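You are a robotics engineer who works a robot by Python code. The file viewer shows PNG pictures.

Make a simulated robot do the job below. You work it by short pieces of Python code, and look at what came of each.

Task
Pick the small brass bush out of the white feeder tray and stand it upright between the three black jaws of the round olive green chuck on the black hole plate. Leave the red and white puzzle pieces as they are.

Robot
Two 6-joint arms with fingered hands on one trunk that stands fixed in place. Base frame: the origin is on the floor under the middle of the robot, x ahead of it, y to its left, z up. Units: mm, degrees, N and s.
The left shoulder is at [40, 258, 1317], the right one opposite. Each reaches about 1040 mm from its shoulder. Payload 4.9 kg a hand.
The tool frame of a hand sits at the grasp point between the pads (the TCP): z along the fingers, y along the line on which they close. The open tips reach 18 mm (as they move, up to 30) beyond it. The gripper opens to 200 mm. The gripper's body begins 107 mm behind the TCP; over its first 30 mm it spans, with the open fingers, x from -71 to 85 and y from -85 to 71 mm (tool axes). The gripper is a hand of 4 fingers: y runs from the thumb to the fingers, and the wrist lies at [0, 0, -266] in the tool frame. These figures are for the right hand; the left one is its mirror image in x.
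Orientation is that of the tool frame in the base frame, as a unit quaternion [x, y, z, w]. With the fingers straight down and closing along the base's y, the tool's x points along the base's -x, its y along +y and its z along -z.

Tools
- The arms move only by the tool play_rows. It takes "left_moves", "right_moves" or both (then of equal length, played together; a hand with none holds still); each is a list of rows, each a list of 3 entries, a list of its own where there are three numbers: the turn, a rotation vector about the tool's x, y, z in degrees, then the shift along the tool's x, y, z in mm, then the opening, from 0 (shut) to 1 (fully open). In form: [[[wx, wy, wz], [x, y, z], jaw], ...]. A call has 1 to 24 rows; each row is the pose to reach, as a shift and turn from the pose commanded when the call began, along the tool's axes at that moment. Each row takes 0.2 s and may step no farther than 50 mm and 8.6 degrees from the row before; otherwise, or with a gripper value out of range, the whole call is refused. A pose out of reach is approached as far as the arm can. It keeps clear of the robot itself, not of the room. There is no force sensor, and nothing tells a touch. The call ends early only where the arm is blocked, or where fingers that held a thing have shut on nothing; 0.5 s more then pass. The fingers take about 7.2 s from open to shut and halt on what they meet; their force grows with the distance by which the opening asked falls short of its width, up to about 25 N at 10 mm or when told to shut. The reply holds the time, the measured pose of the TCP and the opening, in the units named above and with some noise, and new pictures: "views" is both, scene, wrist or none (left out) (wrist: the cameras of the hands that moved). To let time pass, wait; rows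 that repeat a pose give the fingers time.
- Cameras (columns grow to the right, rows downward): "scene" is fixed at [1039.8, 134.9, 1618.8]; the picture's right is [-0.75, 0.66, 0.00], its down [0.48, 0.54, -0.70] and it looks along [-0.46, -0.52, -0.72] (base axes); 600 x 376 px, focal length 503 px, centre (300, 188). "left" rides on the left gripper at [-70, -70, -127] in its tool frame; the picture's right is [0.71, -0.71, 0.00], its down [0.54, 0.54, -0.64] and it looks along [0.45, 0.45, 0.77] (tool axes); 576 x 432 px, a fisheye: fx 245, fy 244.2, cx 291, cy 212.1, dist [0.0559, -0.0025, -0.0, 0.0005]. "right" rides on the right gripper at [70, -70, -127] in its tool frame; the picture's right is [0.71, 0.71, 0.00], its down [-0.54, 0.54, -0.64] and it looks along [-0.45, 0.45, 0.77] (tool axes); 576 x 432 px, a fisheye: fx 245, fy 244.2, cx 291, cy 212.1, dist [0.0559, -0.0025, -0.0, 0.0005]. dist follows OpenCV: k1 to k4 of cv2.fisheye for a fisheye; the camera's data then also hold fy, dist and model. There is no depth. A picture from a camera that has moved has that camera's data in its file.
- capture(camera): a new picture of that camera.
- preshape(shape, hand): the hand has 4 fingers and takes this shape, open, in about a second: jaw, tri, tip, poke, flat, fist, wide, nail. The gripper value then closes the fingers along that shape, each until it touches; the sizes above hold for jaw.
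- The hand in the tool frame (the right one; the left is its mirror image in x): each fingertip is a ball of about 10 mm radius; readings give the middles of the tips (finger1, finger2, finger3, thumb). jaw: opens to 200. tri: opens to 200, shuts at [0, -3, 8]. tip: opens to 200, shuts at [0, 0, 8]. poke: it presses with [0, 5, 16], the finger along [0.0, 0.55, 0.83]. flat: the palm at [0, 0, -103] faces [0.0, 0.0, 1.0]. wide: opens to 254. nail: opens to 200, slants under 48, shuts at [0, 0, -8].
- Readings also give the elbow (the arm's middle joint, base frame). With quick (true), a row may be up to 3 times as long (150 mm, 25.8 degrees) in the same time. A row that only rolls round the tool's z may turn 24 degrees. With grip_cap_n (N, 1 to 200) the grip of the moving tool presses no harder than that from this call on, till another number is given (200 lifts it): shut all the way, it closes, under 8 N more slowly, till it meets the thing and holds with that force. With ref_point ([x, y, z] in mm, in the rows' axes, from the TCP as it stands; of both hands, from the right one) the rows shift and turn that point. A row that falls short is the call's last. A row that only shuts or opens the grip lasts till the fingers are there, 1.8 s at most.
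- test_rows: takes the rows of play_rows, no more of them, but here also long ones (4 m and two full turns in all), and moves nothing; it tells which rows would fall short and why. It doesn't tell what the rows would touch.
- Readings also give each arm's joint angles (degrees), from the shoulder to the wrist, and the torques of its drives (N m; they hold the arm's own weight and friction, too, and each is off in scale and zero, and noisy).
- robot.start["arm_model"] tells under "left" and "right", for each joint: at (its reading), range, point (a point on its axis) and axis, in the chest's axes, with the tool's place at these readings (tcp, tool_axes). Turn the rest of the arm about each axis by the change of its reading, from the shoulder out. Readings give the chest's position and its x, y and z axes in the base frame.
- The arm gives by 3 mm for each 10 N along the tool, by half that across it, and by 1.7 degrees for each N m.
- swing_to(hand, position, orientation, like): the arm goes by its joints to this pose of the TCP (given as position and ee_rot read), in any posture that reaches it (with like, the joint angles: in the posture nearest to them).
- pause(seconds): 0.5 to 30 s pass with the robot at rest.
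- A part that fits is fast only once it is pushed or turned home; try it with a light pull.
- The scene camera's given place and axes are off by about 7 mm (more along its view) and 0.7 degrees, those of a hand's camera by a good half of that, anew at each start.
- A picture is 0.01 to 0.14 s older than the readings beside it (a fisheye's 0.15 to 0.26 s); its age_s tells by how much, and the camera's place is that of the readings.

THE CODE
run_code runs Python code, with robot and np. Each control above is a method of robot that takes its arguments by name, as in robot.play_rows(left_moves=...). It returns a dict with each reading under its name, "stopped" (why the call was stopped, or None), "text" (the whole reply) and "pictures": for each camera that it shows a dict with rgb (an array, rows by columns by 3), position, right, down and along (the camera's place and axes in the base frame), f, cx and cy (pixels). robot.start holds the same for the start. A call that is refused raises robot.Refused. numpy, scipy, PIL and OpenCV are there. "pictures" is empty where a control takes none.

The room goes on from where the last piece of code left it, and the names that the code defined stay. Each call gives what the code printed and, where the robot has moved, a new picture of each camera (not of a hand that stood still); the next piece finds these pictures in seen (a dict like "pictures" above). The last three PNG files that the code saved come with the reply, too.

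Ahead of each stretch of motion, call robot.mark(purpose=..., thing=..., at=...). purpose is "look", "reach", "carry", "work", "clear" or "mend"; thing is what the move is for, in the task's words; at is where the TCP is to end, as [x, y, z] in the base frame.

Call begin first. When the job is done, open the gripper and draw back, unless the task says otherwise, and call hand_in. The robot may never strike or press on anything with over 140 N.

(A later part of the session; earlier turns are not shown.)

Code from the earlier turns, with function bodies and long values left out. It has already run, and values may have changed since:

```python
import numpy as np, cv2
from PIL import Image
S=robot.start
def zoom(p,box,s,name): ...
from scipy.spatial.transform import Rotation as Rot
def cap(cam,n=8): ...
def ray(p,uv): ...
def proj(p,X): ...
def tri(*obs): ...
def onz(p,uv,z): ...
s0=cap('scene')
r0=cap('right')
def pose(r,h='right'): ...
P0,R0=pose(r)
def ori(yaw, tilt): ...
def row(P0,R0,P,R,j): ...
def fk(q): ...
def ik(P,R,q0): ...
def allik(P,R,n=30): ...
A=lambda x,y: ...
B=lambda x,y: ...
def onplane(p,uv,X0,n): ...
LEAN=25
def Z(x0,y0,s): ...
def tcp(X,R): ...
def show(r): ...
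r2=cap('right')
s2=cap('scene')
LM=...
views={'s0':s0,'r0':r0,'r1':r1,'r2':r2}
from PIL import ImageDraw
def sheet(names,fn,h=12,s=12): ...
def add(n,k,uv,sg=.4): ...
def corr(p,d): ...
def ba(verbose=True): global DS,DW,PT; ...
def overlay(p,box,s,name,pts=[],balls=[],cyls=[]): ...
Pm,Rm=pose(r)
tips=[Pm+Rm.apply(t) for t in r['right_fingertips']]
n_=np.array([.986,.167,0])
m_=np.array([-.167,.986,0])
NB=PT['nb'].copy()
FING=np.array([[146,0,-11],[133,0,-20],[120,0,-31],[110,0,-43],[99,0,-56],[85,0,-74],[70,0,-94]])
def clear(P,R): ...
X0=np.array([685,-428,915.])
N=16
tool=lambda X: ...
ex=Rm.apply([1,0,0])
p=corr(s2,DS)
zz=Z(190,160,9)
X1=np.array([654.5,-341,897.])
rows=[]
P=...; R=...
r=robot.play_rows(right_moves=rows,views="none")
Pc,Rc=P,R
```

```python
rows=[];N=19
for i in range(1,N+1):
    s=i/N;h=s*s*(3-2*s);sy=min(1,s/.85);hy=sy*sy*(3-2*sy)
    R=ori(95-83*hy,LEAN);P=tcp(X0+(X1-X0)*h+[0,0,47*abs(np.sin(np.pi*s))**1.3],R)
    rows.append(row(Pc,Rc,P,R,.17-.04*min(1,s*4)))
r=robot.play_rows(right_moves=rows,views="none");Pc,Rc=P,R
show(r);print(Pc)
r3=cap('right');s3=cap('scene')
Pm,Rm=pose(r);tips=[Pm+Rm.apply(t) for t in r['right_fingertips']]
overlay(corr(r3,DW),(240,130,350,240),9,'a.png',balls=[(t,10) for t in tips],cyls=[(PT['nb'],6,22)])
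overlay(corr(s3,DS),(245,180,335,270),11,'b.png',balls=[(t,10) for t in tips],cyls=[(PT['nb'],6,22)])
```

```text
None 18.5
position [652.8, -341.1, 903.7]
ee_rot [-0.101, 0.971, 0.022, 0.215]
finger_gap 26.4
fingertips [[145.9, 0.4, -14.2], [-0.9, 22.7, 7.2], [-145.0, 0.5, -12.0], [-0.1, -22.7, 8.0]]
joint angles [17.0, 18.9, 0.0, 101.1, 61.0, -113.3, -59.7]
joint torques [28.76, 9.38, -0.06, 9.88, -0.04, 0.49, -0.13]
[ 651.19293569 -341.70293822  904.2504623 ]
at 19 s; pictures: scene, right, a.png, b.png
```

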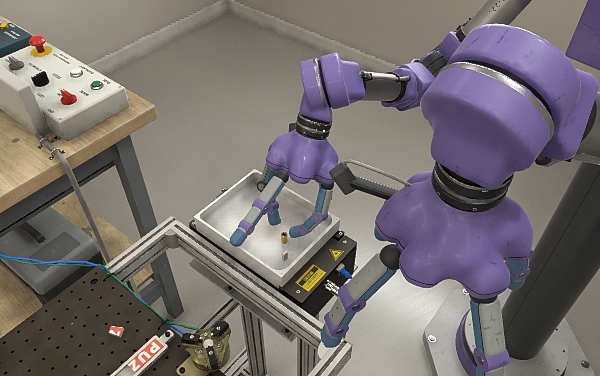

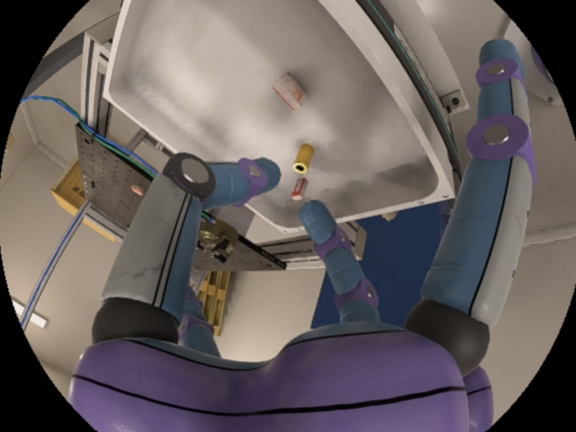

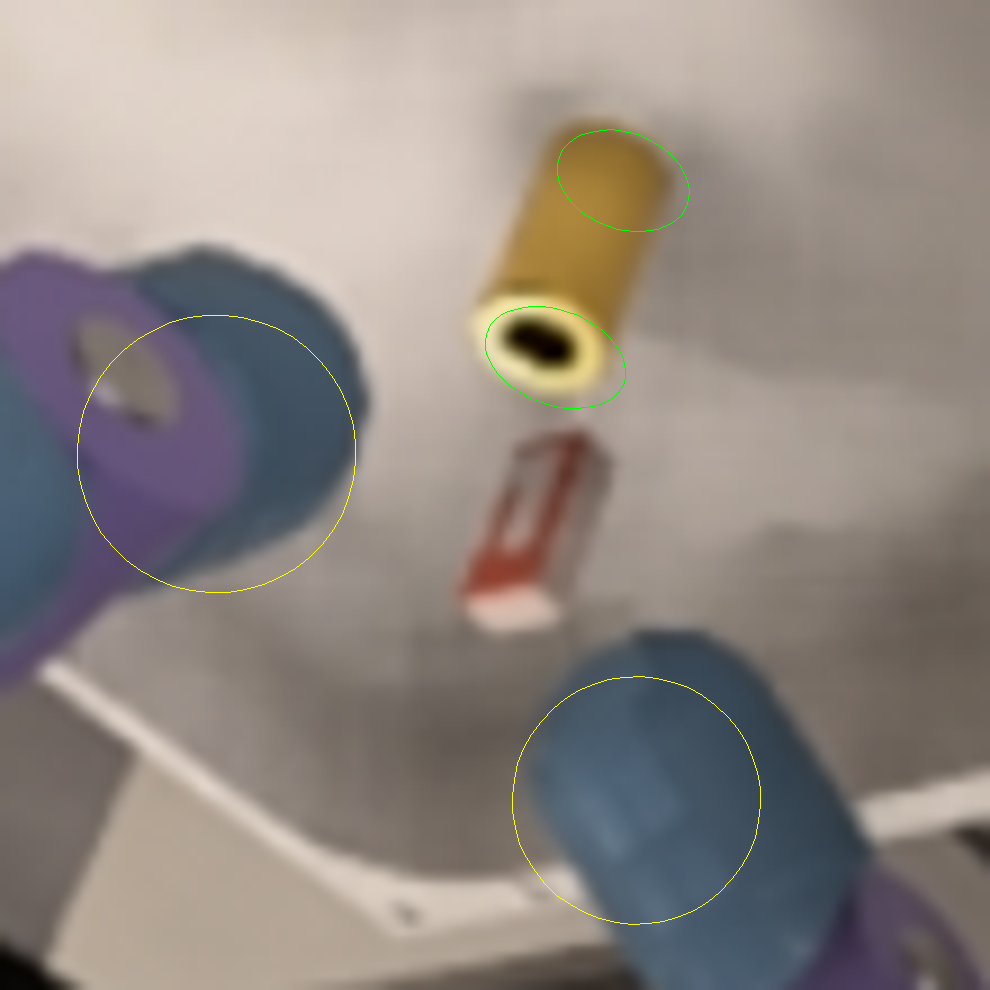

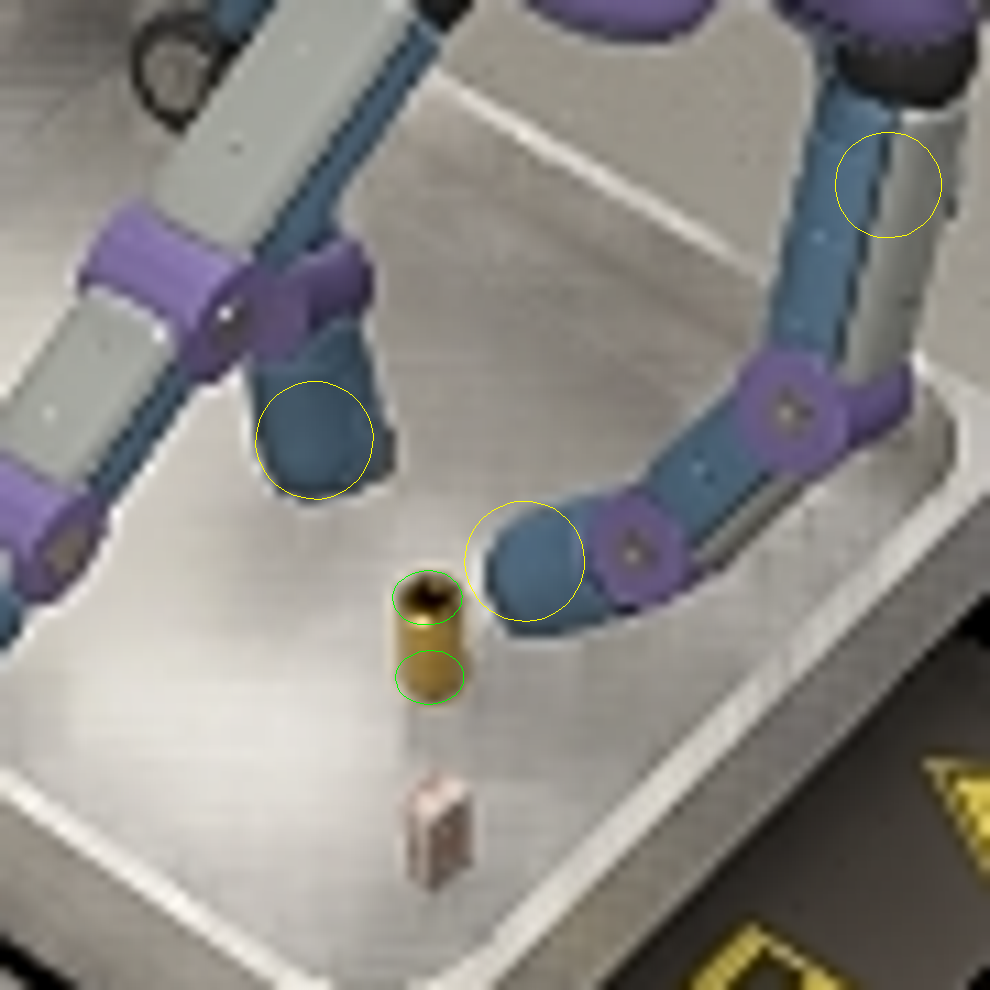

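```python
views['r3']=r3
a3=Z(240,130,9)
add('nb','r3',a3(540,342),.25);add('c3','r3',a3(396,938))
LM.update(PT)
def sheet1(p,names,fn,h=12,s=14,cols=3):
    W=2*h*s;im=Image.new('RGB',(W*cols,W*((len(names)+cols-1)//cols)));org={}
    for k,n in enumerate(names):
        i,j=divmod(k,cols);u,v=proj(corr(p,DW),LM[n])[0].round().astype(int)
        im.paste(Image.fromarray(p['rgb']).crop((u-h,v-h,u+h,v+h)).resize((W,W),Image.BICUBIC),(j*W,i*W))
        org[n]=Z(u-h-j*2*h,v-h-i*2*h,s)
    im.save(fn);return org
o3=sheet1(r3,['c2','c4','piece','j2','j3','p2'],'a.png')
zoom(r3,(150,140,390,320),5,'b.png')
zoom(s3,(220,150,345,260),9,'c.png')
```

```text
at 19 s; pictures: a.png, b.png, c.png
```

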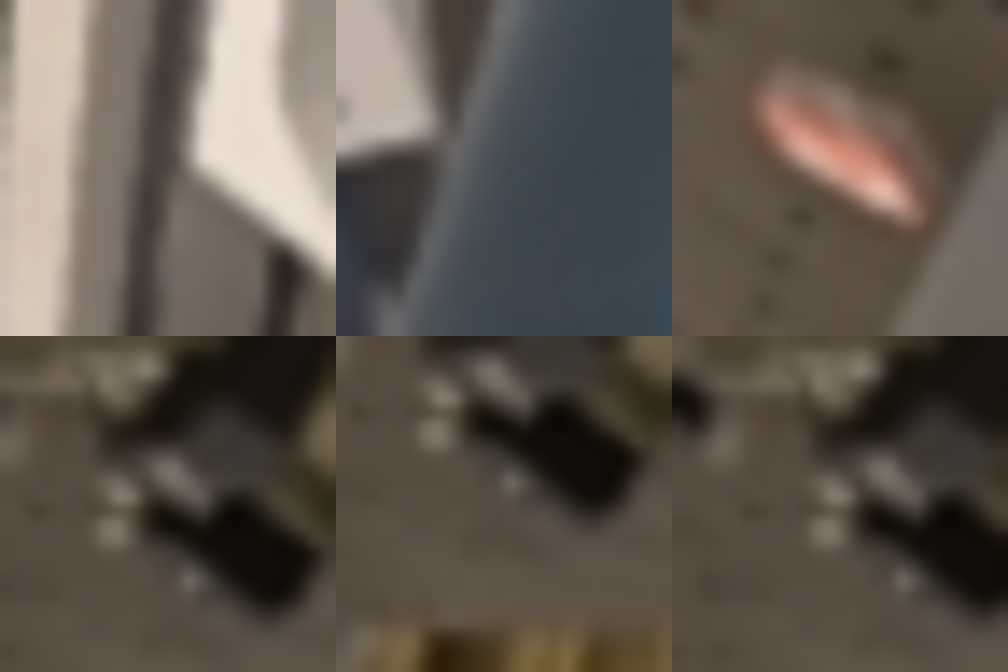

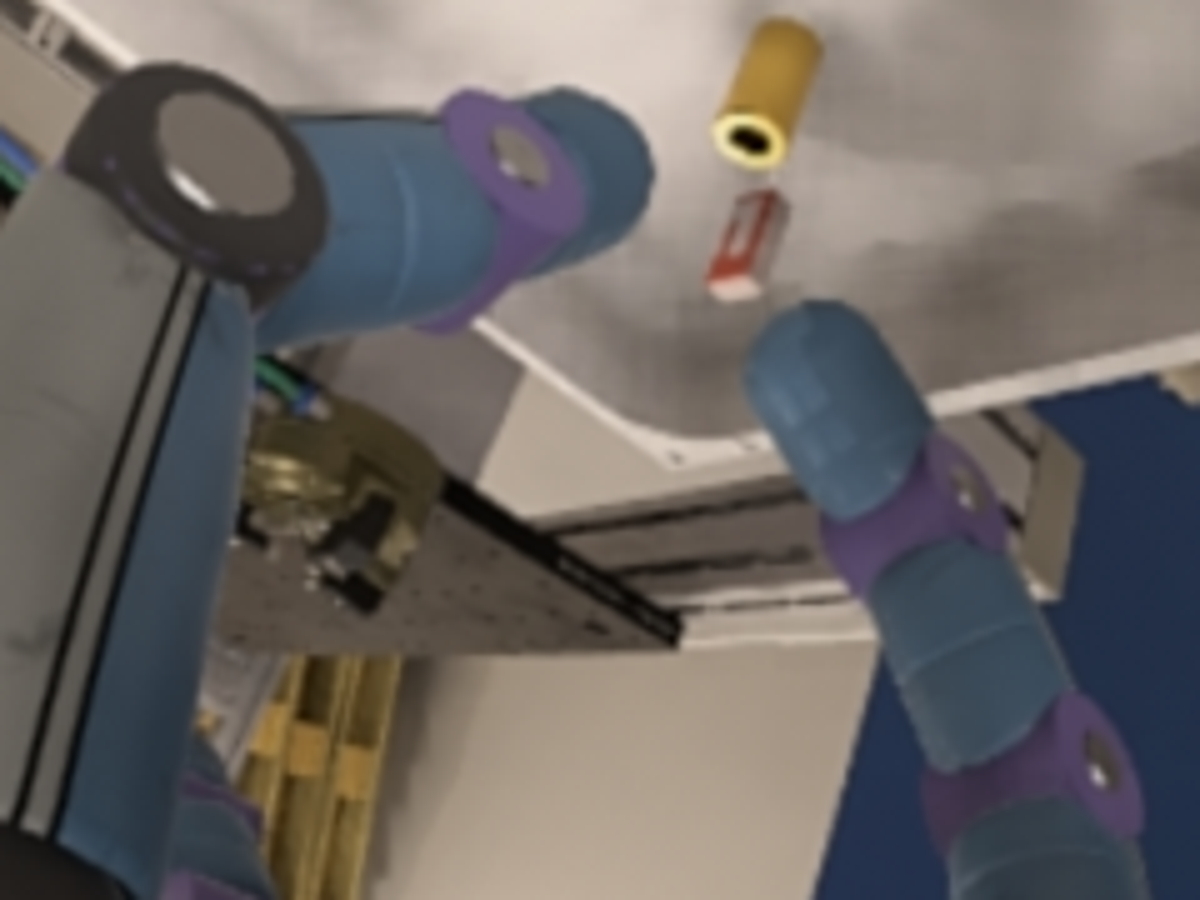

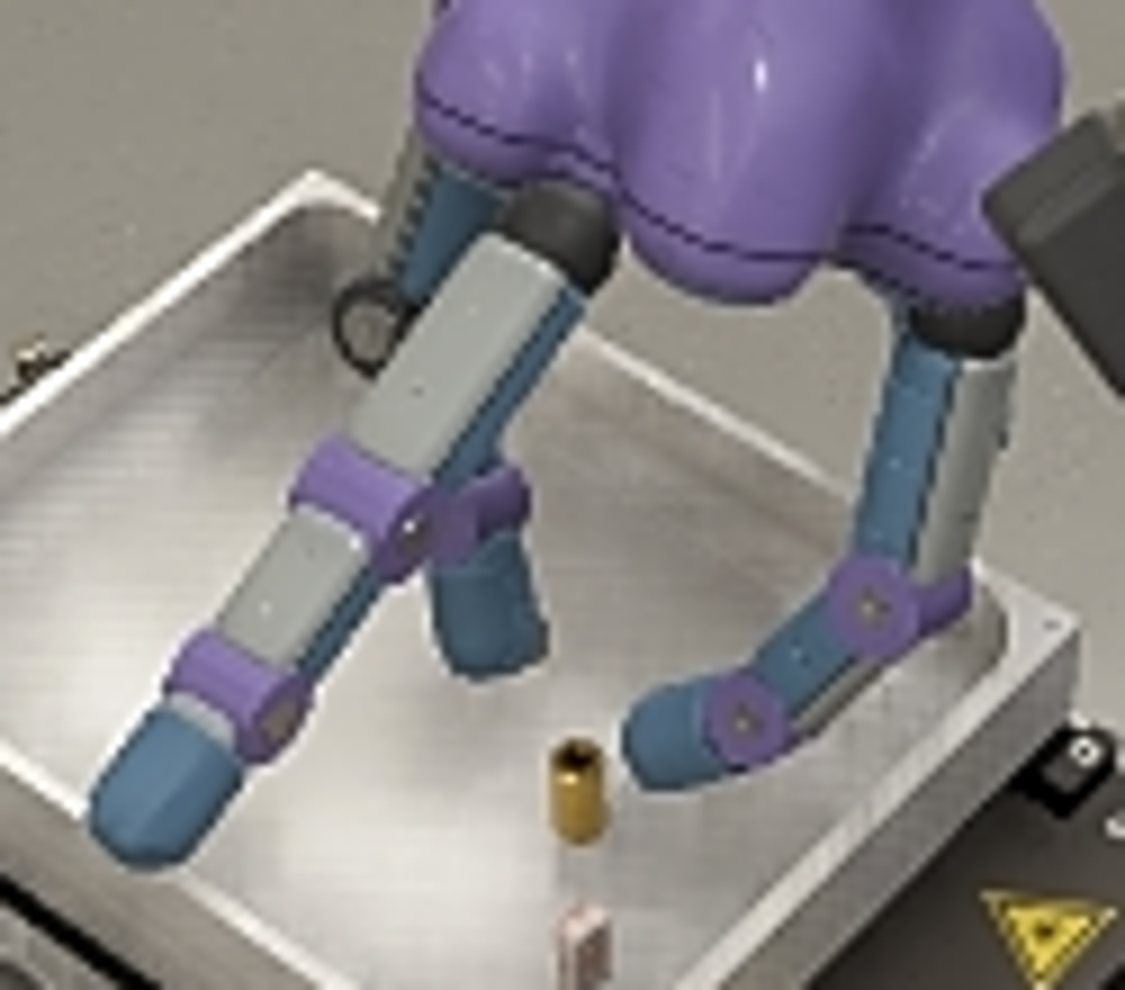

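```python
for n,t,x,y,sg in [('c2','c2',188,165,.4),('c4','c4',440,133,.4),('piece','piece',838,155,.5),('j2','j2',180,484,.5),('p2','p2',835,494,.6),('p3','p2',827,530,.6),('p1','p2',720,445,.8)]: add(n,'r3',o3[t](x,y),sg)
ba()
def campose(p):
    # tool pose from the averaged camera data
    Rm=np.stack([p['right'],p['down'],p['along']],1);Rt=Rot.from_matrix(Rm@CAMR.T)
    return p['position']-Rt.apply(CAMP),Rt
p=S['pictures']['right'];CAMP=R0.inv().apply(p['position']-P0)
CAMR=np.array([[.70711,.70711,0],[-.54168,.54168,-.64279],[-.45452,.45452,.76604]]).T
Rt=Rot.from_matrix(np.stack([p['right'],p['down'],p['along']],1)@CAMR.T);CAMP=Rt.inv().apply(p['position']-np.array(S['right_position']));print(CAMP,campose(r3)[0],Pm)
z3=Z(245,180,11);z8=Z(220,135,8)
for n,pw,u,v in [('th3',r3,a3(215,405),z3(322,438)),('f3',r3,a3(668,772),z3(548,572)),('th2',r2,z8(310,280),zz(372,442)),('f2',r2,z8(772,664),zz(572,305))]:
    X,e=tri((corr(pw,DW),u),(corr(s0,DS),v));Pt,Rt=campose(pw);print(n,Rt.inv().apply(X-Pt).round(1),e)
zb=Z(150,140,5);zc=Z(220,150,9);Pt,Rt=campose(r3);ex=Rt.apply([1,0,0])
for n,u,v in [('f2DIP',(966,487),(743,719)),('f2PIP',(1101,762),(872,605)),('thPIP',(227,156),(372,328))]:
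    for w in (11,13,15):
        print(n,Rt.inv().apply(onplane(corr(r3,DW),zb(*u),Pt+w*ex,ex)-Pt).round(1),Rt.inv().apply(onplane(corr(s0,DS),zc(*v),Pt-w*ex,ex)-Pt).round(1))
print('bush top in tool',Rt.inv().apply(PT['nb']-Pt))
```

```text
DS [-0.07  1.    5.92  0.17  0.16  0.01] DW [ 1.47 -2.25 -0.94 -0.19 -0.1   0.09] [1.07 1.59 1.25 0.1  0.13 0.15] rms 0.5879782312000577
c1 [ 589.2 -515.4  877.2] [0.7 0.7 2.2]
c2 [ 762.2 -486.7  877.1] [0.7 0.7 2.2]
c3 [ 725.8 -265.8  877.1] [0.8 0.8 2.2]
c4 [ 553.1 -293.8  877.1] [0.6 0.9 2.2]
disc [ 892.6 -245.6  880. ] [1.2 1.2 2.4]
fs [ 756.1 -506.8  835.9] [0.7 0.7 2.4]
j1 [ 907.7 -264.8  894.6] [1.  1.1 2.2]
j2 [ 868.8 -249.3  894.5] [1.  1.  2.2]
j3 [ 900.8 -223.2  894.5] [1.1 1.1 2.2]
knob [ 669.4 -521.4  867.2] [0.9 0.8 3.1]
nb [ 655.  -341.8  868.9] [0.6 0.6 2.2]
ob [ 684. -427.  869.] [0.6 0.7 2.2]
p1 [ 898.5 -254.   894.8] [1.2 1.2 2.2]
p2 [ 882.2 -247.2  894.9] [1.1 1.1 2.2]
p3 [ 895.3 -236.8  894.9] [1.2 1.2 2.2]
piece [ 988.1 -381.8  850.3] [1.3 1.2 2.4]
  out ('c4', 'r1') [-2.1 -0.7]
[  70.3782073   -71.18123173 -126.2257905 ] [ 651.55972378 -340.39750787  904.86845248] [ 652.8 -341.1  903.7]
th3 [  1.9 -25.7  10.5] [0.4, 0.4]
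f3 [ 1.2 23.6 10.7] [0.2, 0.2]
th2 [  2.1 -30.3  10. ] [0.9, 0.9]
f2 [ 1.  26.2 10.3] [0.2, 0.2]
f2DIP [11.  41.8 -6. ] [-11.   43.6  -9. ]
f2DIP [13.  38.1 -9.8] [-13.   44.5 -10.2]
f2DIP [ 15.   34.4 -13.7] [-15.   45.5 -11.4]
f2PIP [ 11.   63.8 -42.7] [-11.   63.1 -45.9]
f2PIP [ 13.   59.4 -45.4] [-13.  64. -47.]
f2PIP [ 15.   55.1 -48. ] [-15.   64.9 -48.1]
thPIP [ 11.  -65.5 -41.9] [-11.  -63.  -46.3]
thPIP [ 13.  -65.7 -44.6] [-13.  -61.7 -47.5]
thPIP [ 15.  -65.9 -47.3] [-15.  -60.5 -48.6]
bush top in tool [12.40163267 -2.05207317 33.9179363 ]
at 19 s; pictures: none, as the robot has not moved
```

```python
CAMP=np.array([70,-70,-127.])
for k,p in views.items():
    if k[0]=='r': print(k,campose(p)[0].round(2),(campose(p)[1]*Rc.inv()).as_rotvec(degrees=True).round(2))
for i in range(3): print(robot.capture(camera='right')['pictures']['right']['position'])
Pt,Rt=campose(r3)
vis=[tri((corr(r3,DW),u),(corr(s0,DS),v))[0] for u,v in [(a3(215,405),z3(322,438)),(a3(668,772),z3(548,572))]]
print('visual mid',np.mean(vis,0),'by camera pose',Pt+Rt.apply([0,0,8]),'by reading',Pm+Rm.apply([-.5,0,7.6]),'commanded',Pc+Rc.apply([0,0,8]),'bush',PT['nb'])
overlay(corr(r3,DW),(280,135,330,185),18,'a.png',cyls=[(PT['nb'],6,22)])
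```

```text
r0 [ 486.69 -554.24 1116.83] [  2.44  25.26 -34.4 ]
r1 [ 676.43 -441.94 1036.14] [-0.09 -0.16 22.82]
r2 [ 683.7  -431.47  920.45] [-2.500e-01 -4.000e-02  8.301e+01]
r3 [ 651.78 -341.56  904.01] [ 0.03  0.07 -0.24]
[ 551.5 -434.   989.6]
[ 551.5 -434.   989.6]
[ 551.5 -434.   989.6]
visual mid [ 654.8 -340.8  894.6] by camera pose [ 655.08523998 -340.86391774  896.75190771] by reading [ 656.38379547 -340.35170227  897.02119318] commanded [ 654.5 -341.   897. ] bush [ 654.9634668  -341.75746283  868.88230297]
at 19 s; pictures: a.png
```

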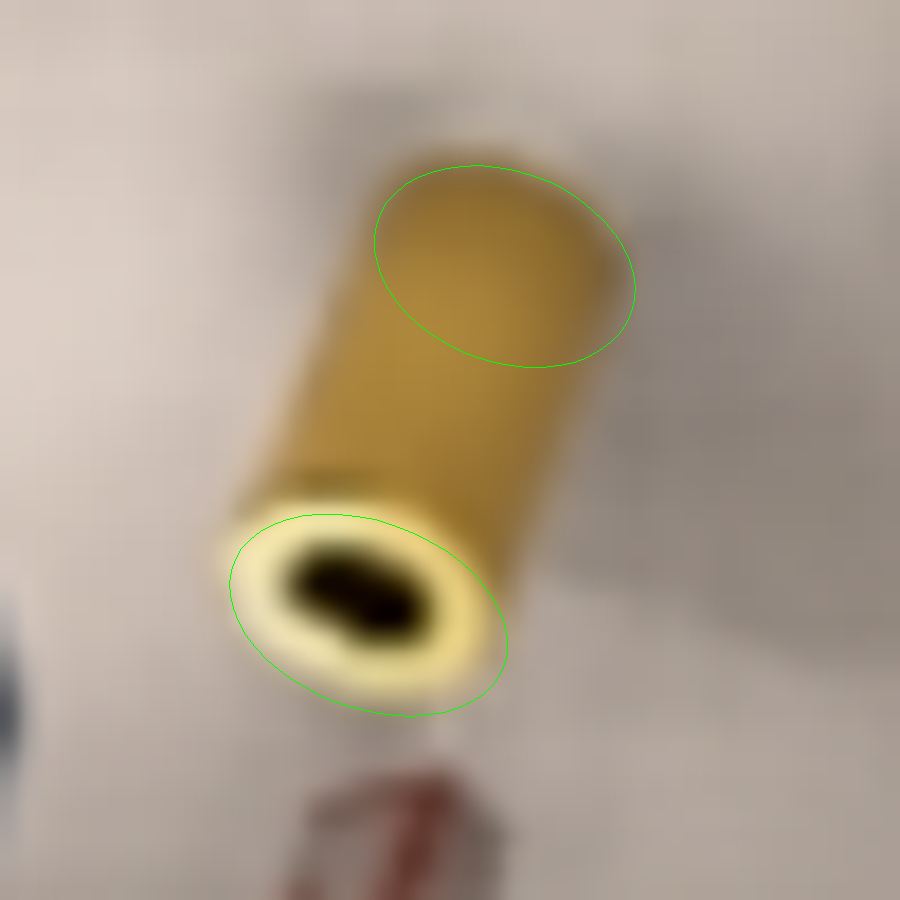

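```python
Xc=Pc+Rc.apply([0,0,8])
def line(X1,n,j,**kw):
    global Pc,Xc,r
    X1=np.array(X1,float);rows=[]
    for i in range(1,n+1):
        s=i/n;h=s*s*(3-2*s);P=tcp(Xc+(X1-Xc)*h,Rc);rows.append(row(Pc,Rc,P,Rc,j))
    r=robot.play_rows(right_moves=rows,views="none",**kw);Pc,Xc=P,X1;show(r)
print('spare finger clearance',clear(tcp([654.6,-341.9,866.5],Rc),Rc))
line([654.6,-341.9,866.5],6,.13)
r4=cap('right');s4=cap('scene')
Pt,Rt=campose(r4);tips=[Pt+Rt.apply(t) for t in r['right_fingertips']];print(Pt+Rt.apply([0,0,8]))
overlay(corr(r4,DW),(240,140,350,250),9,'a.png',balls=[(t,10) for t in tips],cyls=[(PT['nb'],6,22)],pts=[(tips[1]+tips[3])/2])
overlay(corr(s4,DS),(245,190,335,280),11,'b.png',balls=[(t,10) for t in tips],cyls=[(PT['nb'],6,22)])
```

```text
spare finger clearance 12
None 20.2
position [652.1, -342.1, 872.8]
ee_rot [-0.101, 0.971, 0.022, 0.215]
finger_gap 26.4
fingertips [[145.9, 0.4, -14.2], [-0.9, 22.7, 7.2], [-145.0, 0.5, -12.0], [-0.1, -22.7, 8.0]]
joint angles [15.1, 18.3, 0.0, 99.0, 57.4, -107.8, -63.6]
joint torques [28.12, 8.24, 0.43, 10.54, -0.05, 0.47, -0.06]
[ 653.73249367 -341.25785803  866.09917038]
at 20 s; pictures: scene, right, a.png, b.png
```

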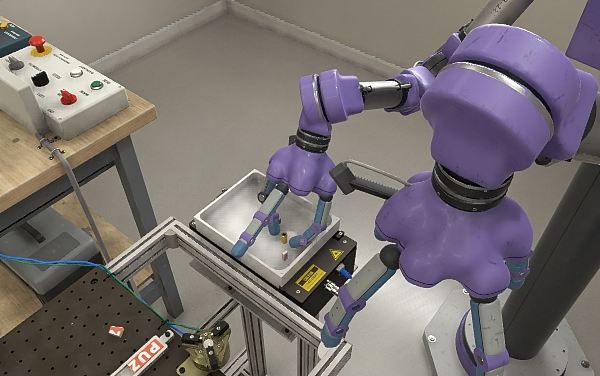

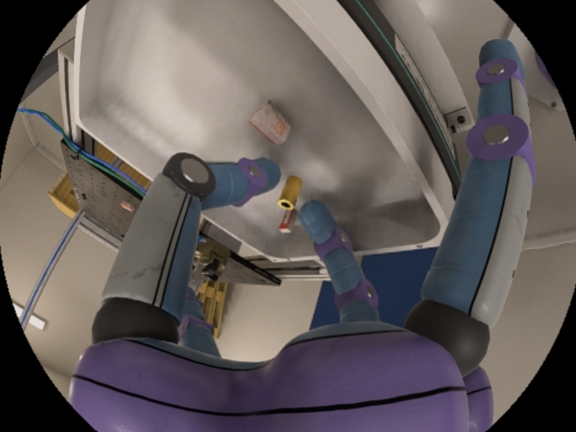

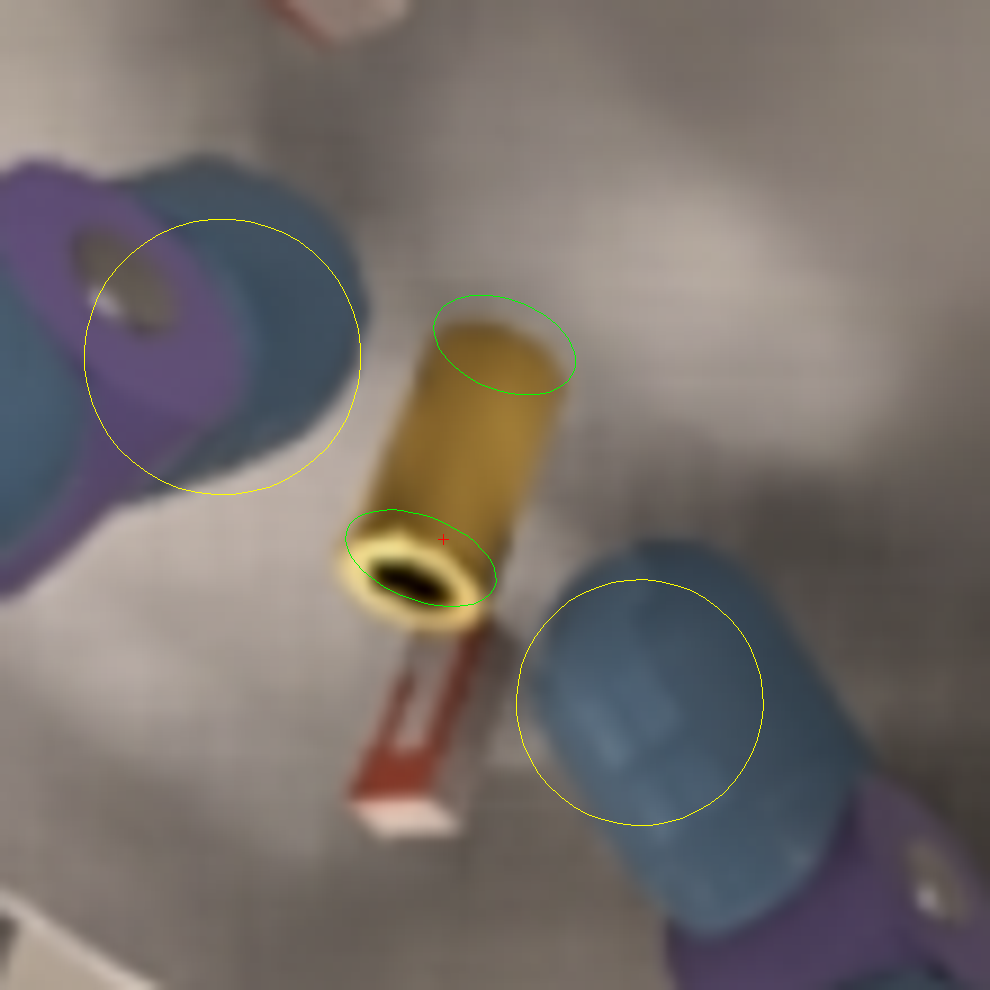

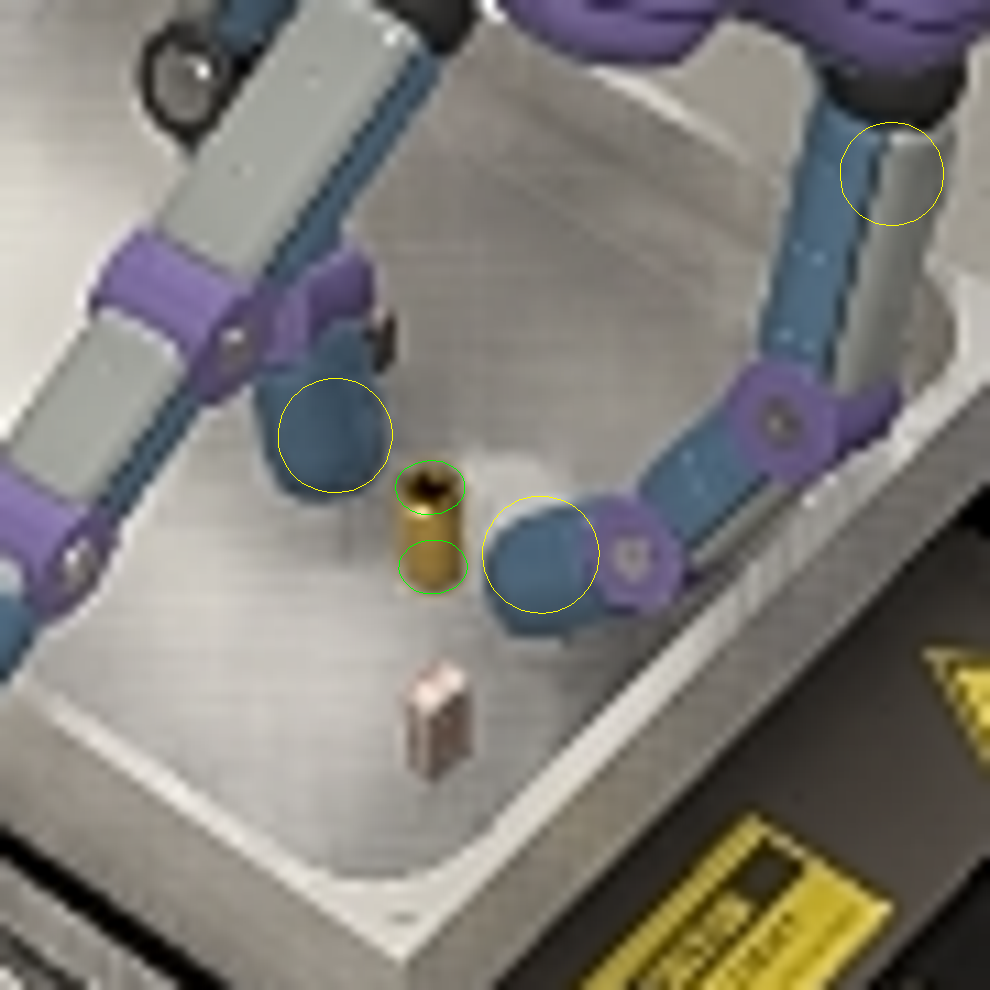

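```python
a4=Z(240,140,9);z4=Z(245,190,11);W=corr(r4,DW);SC=corr(s0,DS)
v=[tri((W,a4(*u)),(SC,z4(*w))) for u,w in [((215,315),(325,442)),((668,682),(548,572)),((411,582),(430,487))]];print(v)
d=(v[0][0]+v[1][0])/2-v[2][0];print('visual mid - top',d)
print('ball mid - top',(tips[1]+tips[3])/2-v[2][0])
print('ori err cam',(Rt*Rc.inv()).as_rotvec(degrees=True))
for k in range(2): print(Rt.inv().apply(v[k][0]-Pt))
```

```text
[(array([ 659.3, -365.3,  863.4]), [0.1, 0.1]), (array([ 649.2, -317.1,  863.8]), [0.3, 0.3]), (array([ 655.8, -341. ,  870.4]), [0.1, 0.1])]
visual mid - top [-1.55 -0.2  -6.8 ]
ball mid - top [-1.78934719 -0.19881412 -3.72712123]
ori err cam [-0.06943417  0.01077618 -0.14847951]
[  0.68826261 -24.66995979  10.68823666]
[ 0.48243308 24.57637428 10.28054238]
at 20 s; pictures: none, as the robot has not moved
```

```python
line(Xc+[1.6,.3,1.0],2,.10)
r=robot.play_rows(right_moves=[[[0,0,0],[0,0,0],0.0]],grip_cap_n=6,views="none");show(r)
r5=cap('right');s5=cap('scene')
zoom(r5,(240,140,350,250),9,'a.png');zoom(s5,(245,190,335,280),11,'b.png')
```

```text
None 21.8
position [652.6, -343.2, 874.0]
ee_rot [-0.1, 0.971, 0.022, 0.216]
finger_gap 18.6
fingertips [[124.5, 0.4, 1.7], [-0.6, 14.2, 4.6], [-127.7, 0.0, 0.8], [0.2, -15.0, 5.6]]
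joint angles [15.4, 18.2, 0.0, 98.8, 57.4, -108.0, -63.6]
joint torques [27.93, 10.34, -0.26, 10.35, 0.03, 0.26, 0.01]
None 22.5
position [652.6, -343.4, 873.9]
ee_rot [-0.1, 0.971, 0.022, 0.216]
finger_gap 16.5
fingertips [[118.5, 0.4, 5.1], [0.6, 13.5, 5.1], [-127.3, -0.2, 2.1], [-0.3, -14.2, 6.3]]
joint angles [15.4, 18.2, 0.0, 98.8, 57.4, -107.9, -63.6]
joint torques [28.64, 9.23, -0.67, 10.16, 0.15, 0.26, -0.09]
at 23 s; pictures: scene, right, a.png, b.png
```

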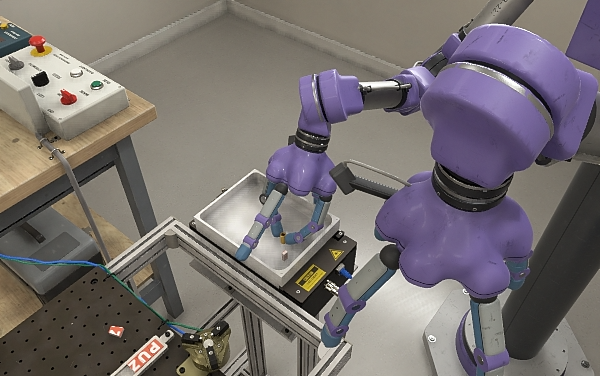

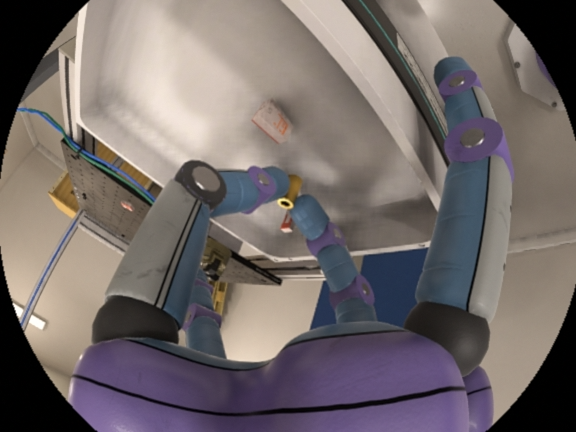

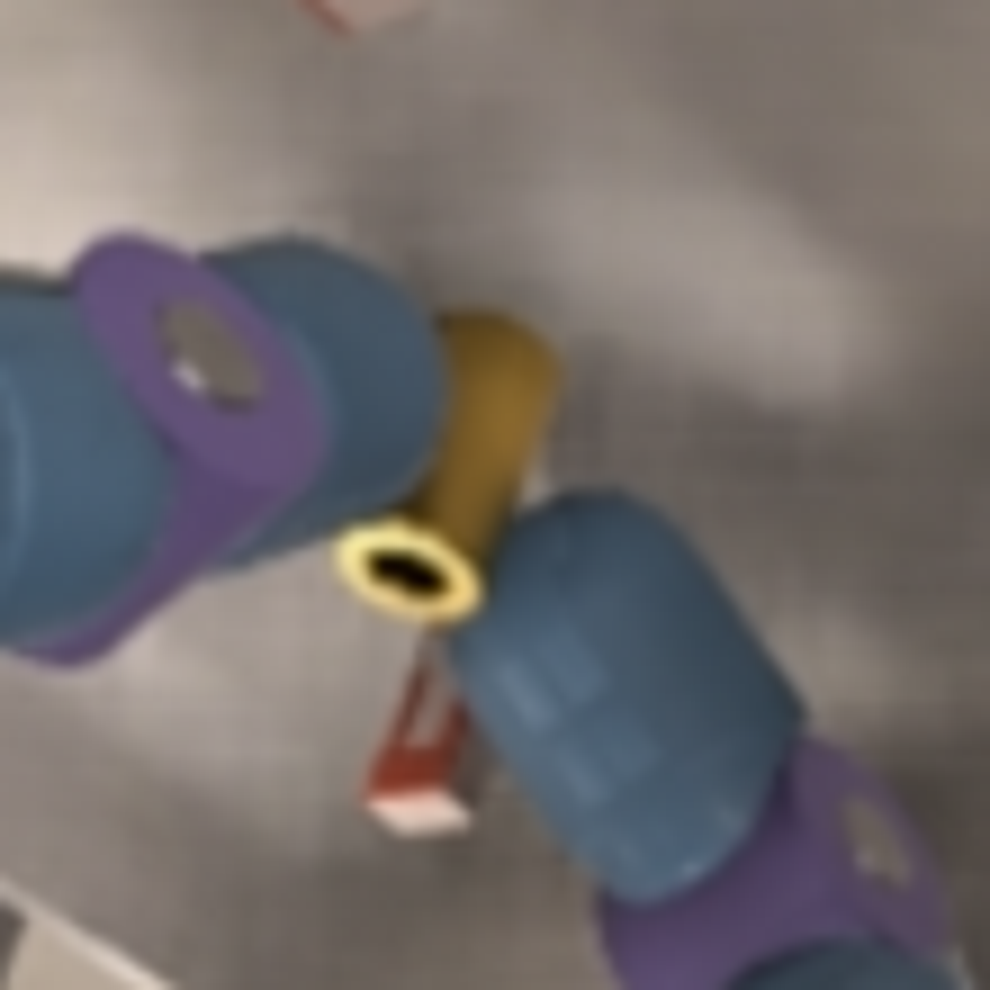

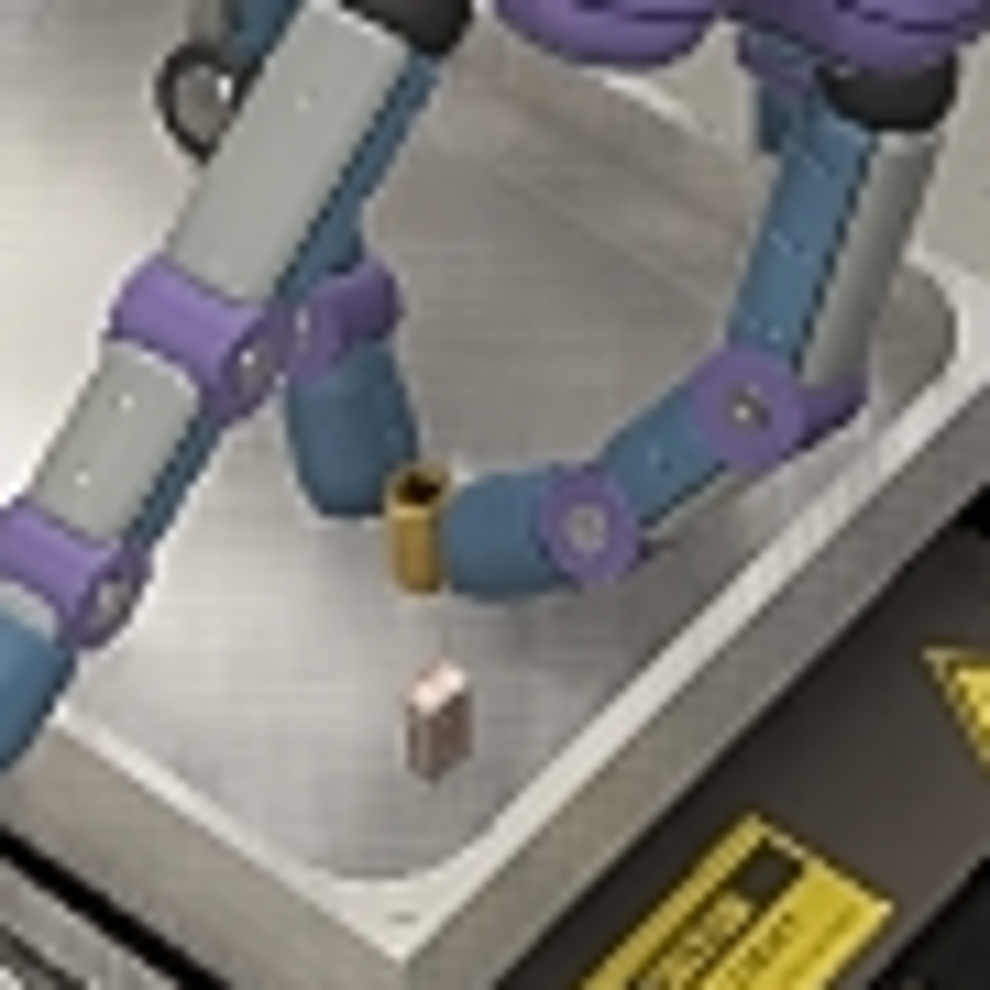

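```python
robot.mark(purpose="carry",thing="small brass bush",at=[889,-246,909])
rows=[]
for dz,db in [(2,0),(7,1),(14,3),(22,5),(30,7),(35,8)]:
    X=Xc+[0,0,dz]-db*n_;P=tcp(X,Rc);rows.append(row(Pc,Rc,P,Rc,0))
r=robot.play_rows(right_moves=rows,views="none");Pc,Xc=P,X;show(r)
r6=cap('right');s6=cap('scene')
zoom(r6,(240,140,350,250),9,'a.png');zoom(s6,(245,175,335,265),11,'b.png')
```

```text
None 24.2
position [645.3, -344.2, 909.8]
ee_rot [-0.1, 0.971, 0.022, 0.216]
finger_gap 15.8
fingertips [[115.4, -0.2, 6.3], [-0.5, 13.2, 6.1], [-124.0, -0.2, 3.6], [-0.3, -14.2, 6.3]]
joint angles [16.4, 20.0, 0.0, 102.6, 62.5, -114.2, -58.4]
joint torques [29.31, 8.94, -0.66, 10.42, 0.09, 0.27, -0.06]
at 24 s; pictures: scene, right, a.png, b.png
```

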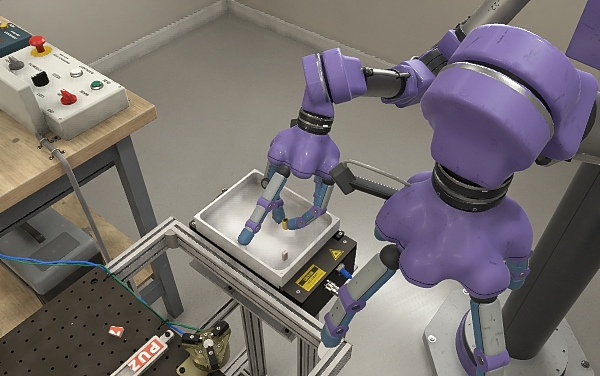

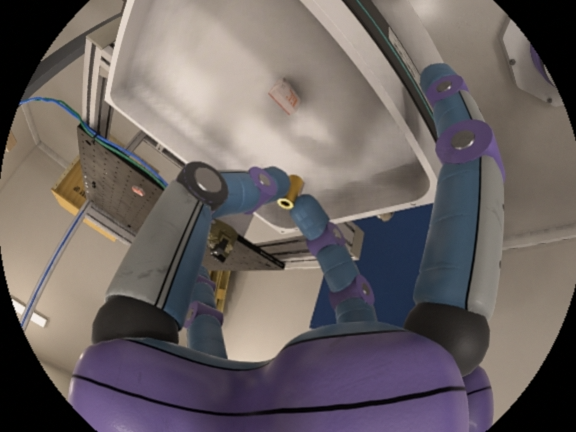

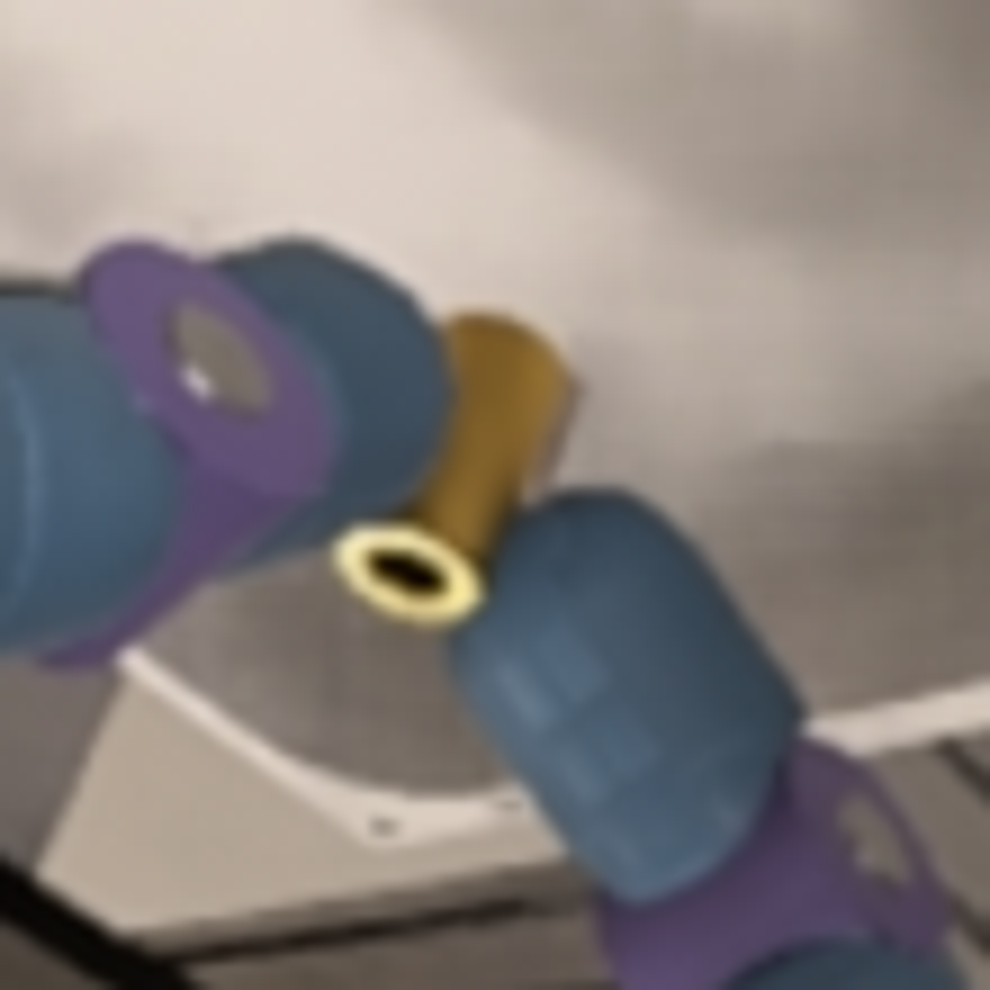

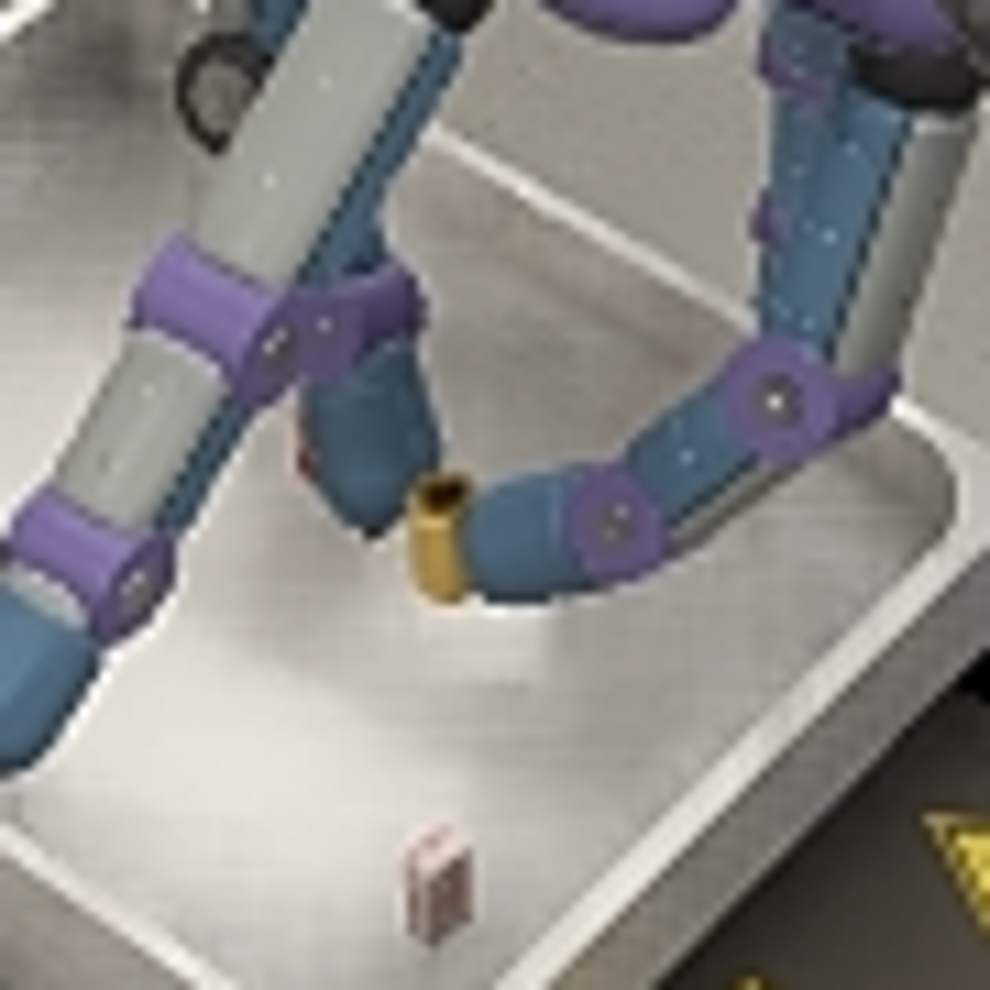

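```python
from scipy.interpolate import PchipInterpolator
FING=np.array([[115,0,6],[110,0,-18],[98,0,-50],[80,0,-74],[66,0,-94]])
way=np.array([Xc,Xc+[-1,0,30],Xc+[6,3,55],[700,-322,970],[800,-282,968],[865,-256,957],[888,-248,945],[892.3,-246,930]])
L=np.r_[0,np.cumsum(np.linalg.norm(np.diff(way,axis=0),axis=1))];sp=PchipInterpolator(L/L[-1],way)
rows=[];N=20;cl=[]
for i in range(1,N+1):
    s=i/N;h=s*s*(3-2*s);X=sp(h);R=ori(12-3*h,LEAN);P=tcp(X,R);rows.append(row(Pc,Rc,P,R,0));cl.append(clear(P,R))
print(cl);t=robot.test_rows(right_moves=rows)['text'];print(t)
if t.startswith('every row') and min(cl)>=5:
    robot.mark(purpose="carry",thing="small brass bush",at=[889,-246,909])
    r=robot.play_rows(right_moves=rows,views="none");Pc,Rc,Xc=P,R,X;show(r);print(Pc)
    r7=cap('right');s7=cap('scene')
    zoom(r7,(240,110,370,240),8,'a.png');zoom(s7,(160,290,250,376),11,'b.png')
```

```text
[7, 7, 7, 11, 22, 27, 33, 34, 34, 34, 33, 32, 31, 28, 32, 41, 49, 51, 47, 44]
every row is in reach
right fingertips at the last pose, as now bent (base frame): [[788.0, -263.0, 883.0], [889.0, -233.0, 932.0], [1001.0, -229.0, 987.0], [894.0, -260.0, 931.0]]
None 28.7
position [889.0, -245.6, 936.8]
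ee_rot [-0.079, 0.973, 0.015, 0.215]
finger_gap 15.8
fingertips [[115.4, -0.2, 6.3], [-0.5, 13.2, 6.1], [-128.6, 0.2, 0.3], [0.3, -13.8, 6.8]]
joint angles [60.1, 0.4, 0.0, 37.4, 29.5, -86.6, -74.7]
joint torques [49.57, 1.2, 0.09, 11.29, 0.04, 0.43, -0.08]
[ 888.96067896 -246.52889649  937.2504623 ]
at 29 s; pictures: scene, right, a.png, b.png
```

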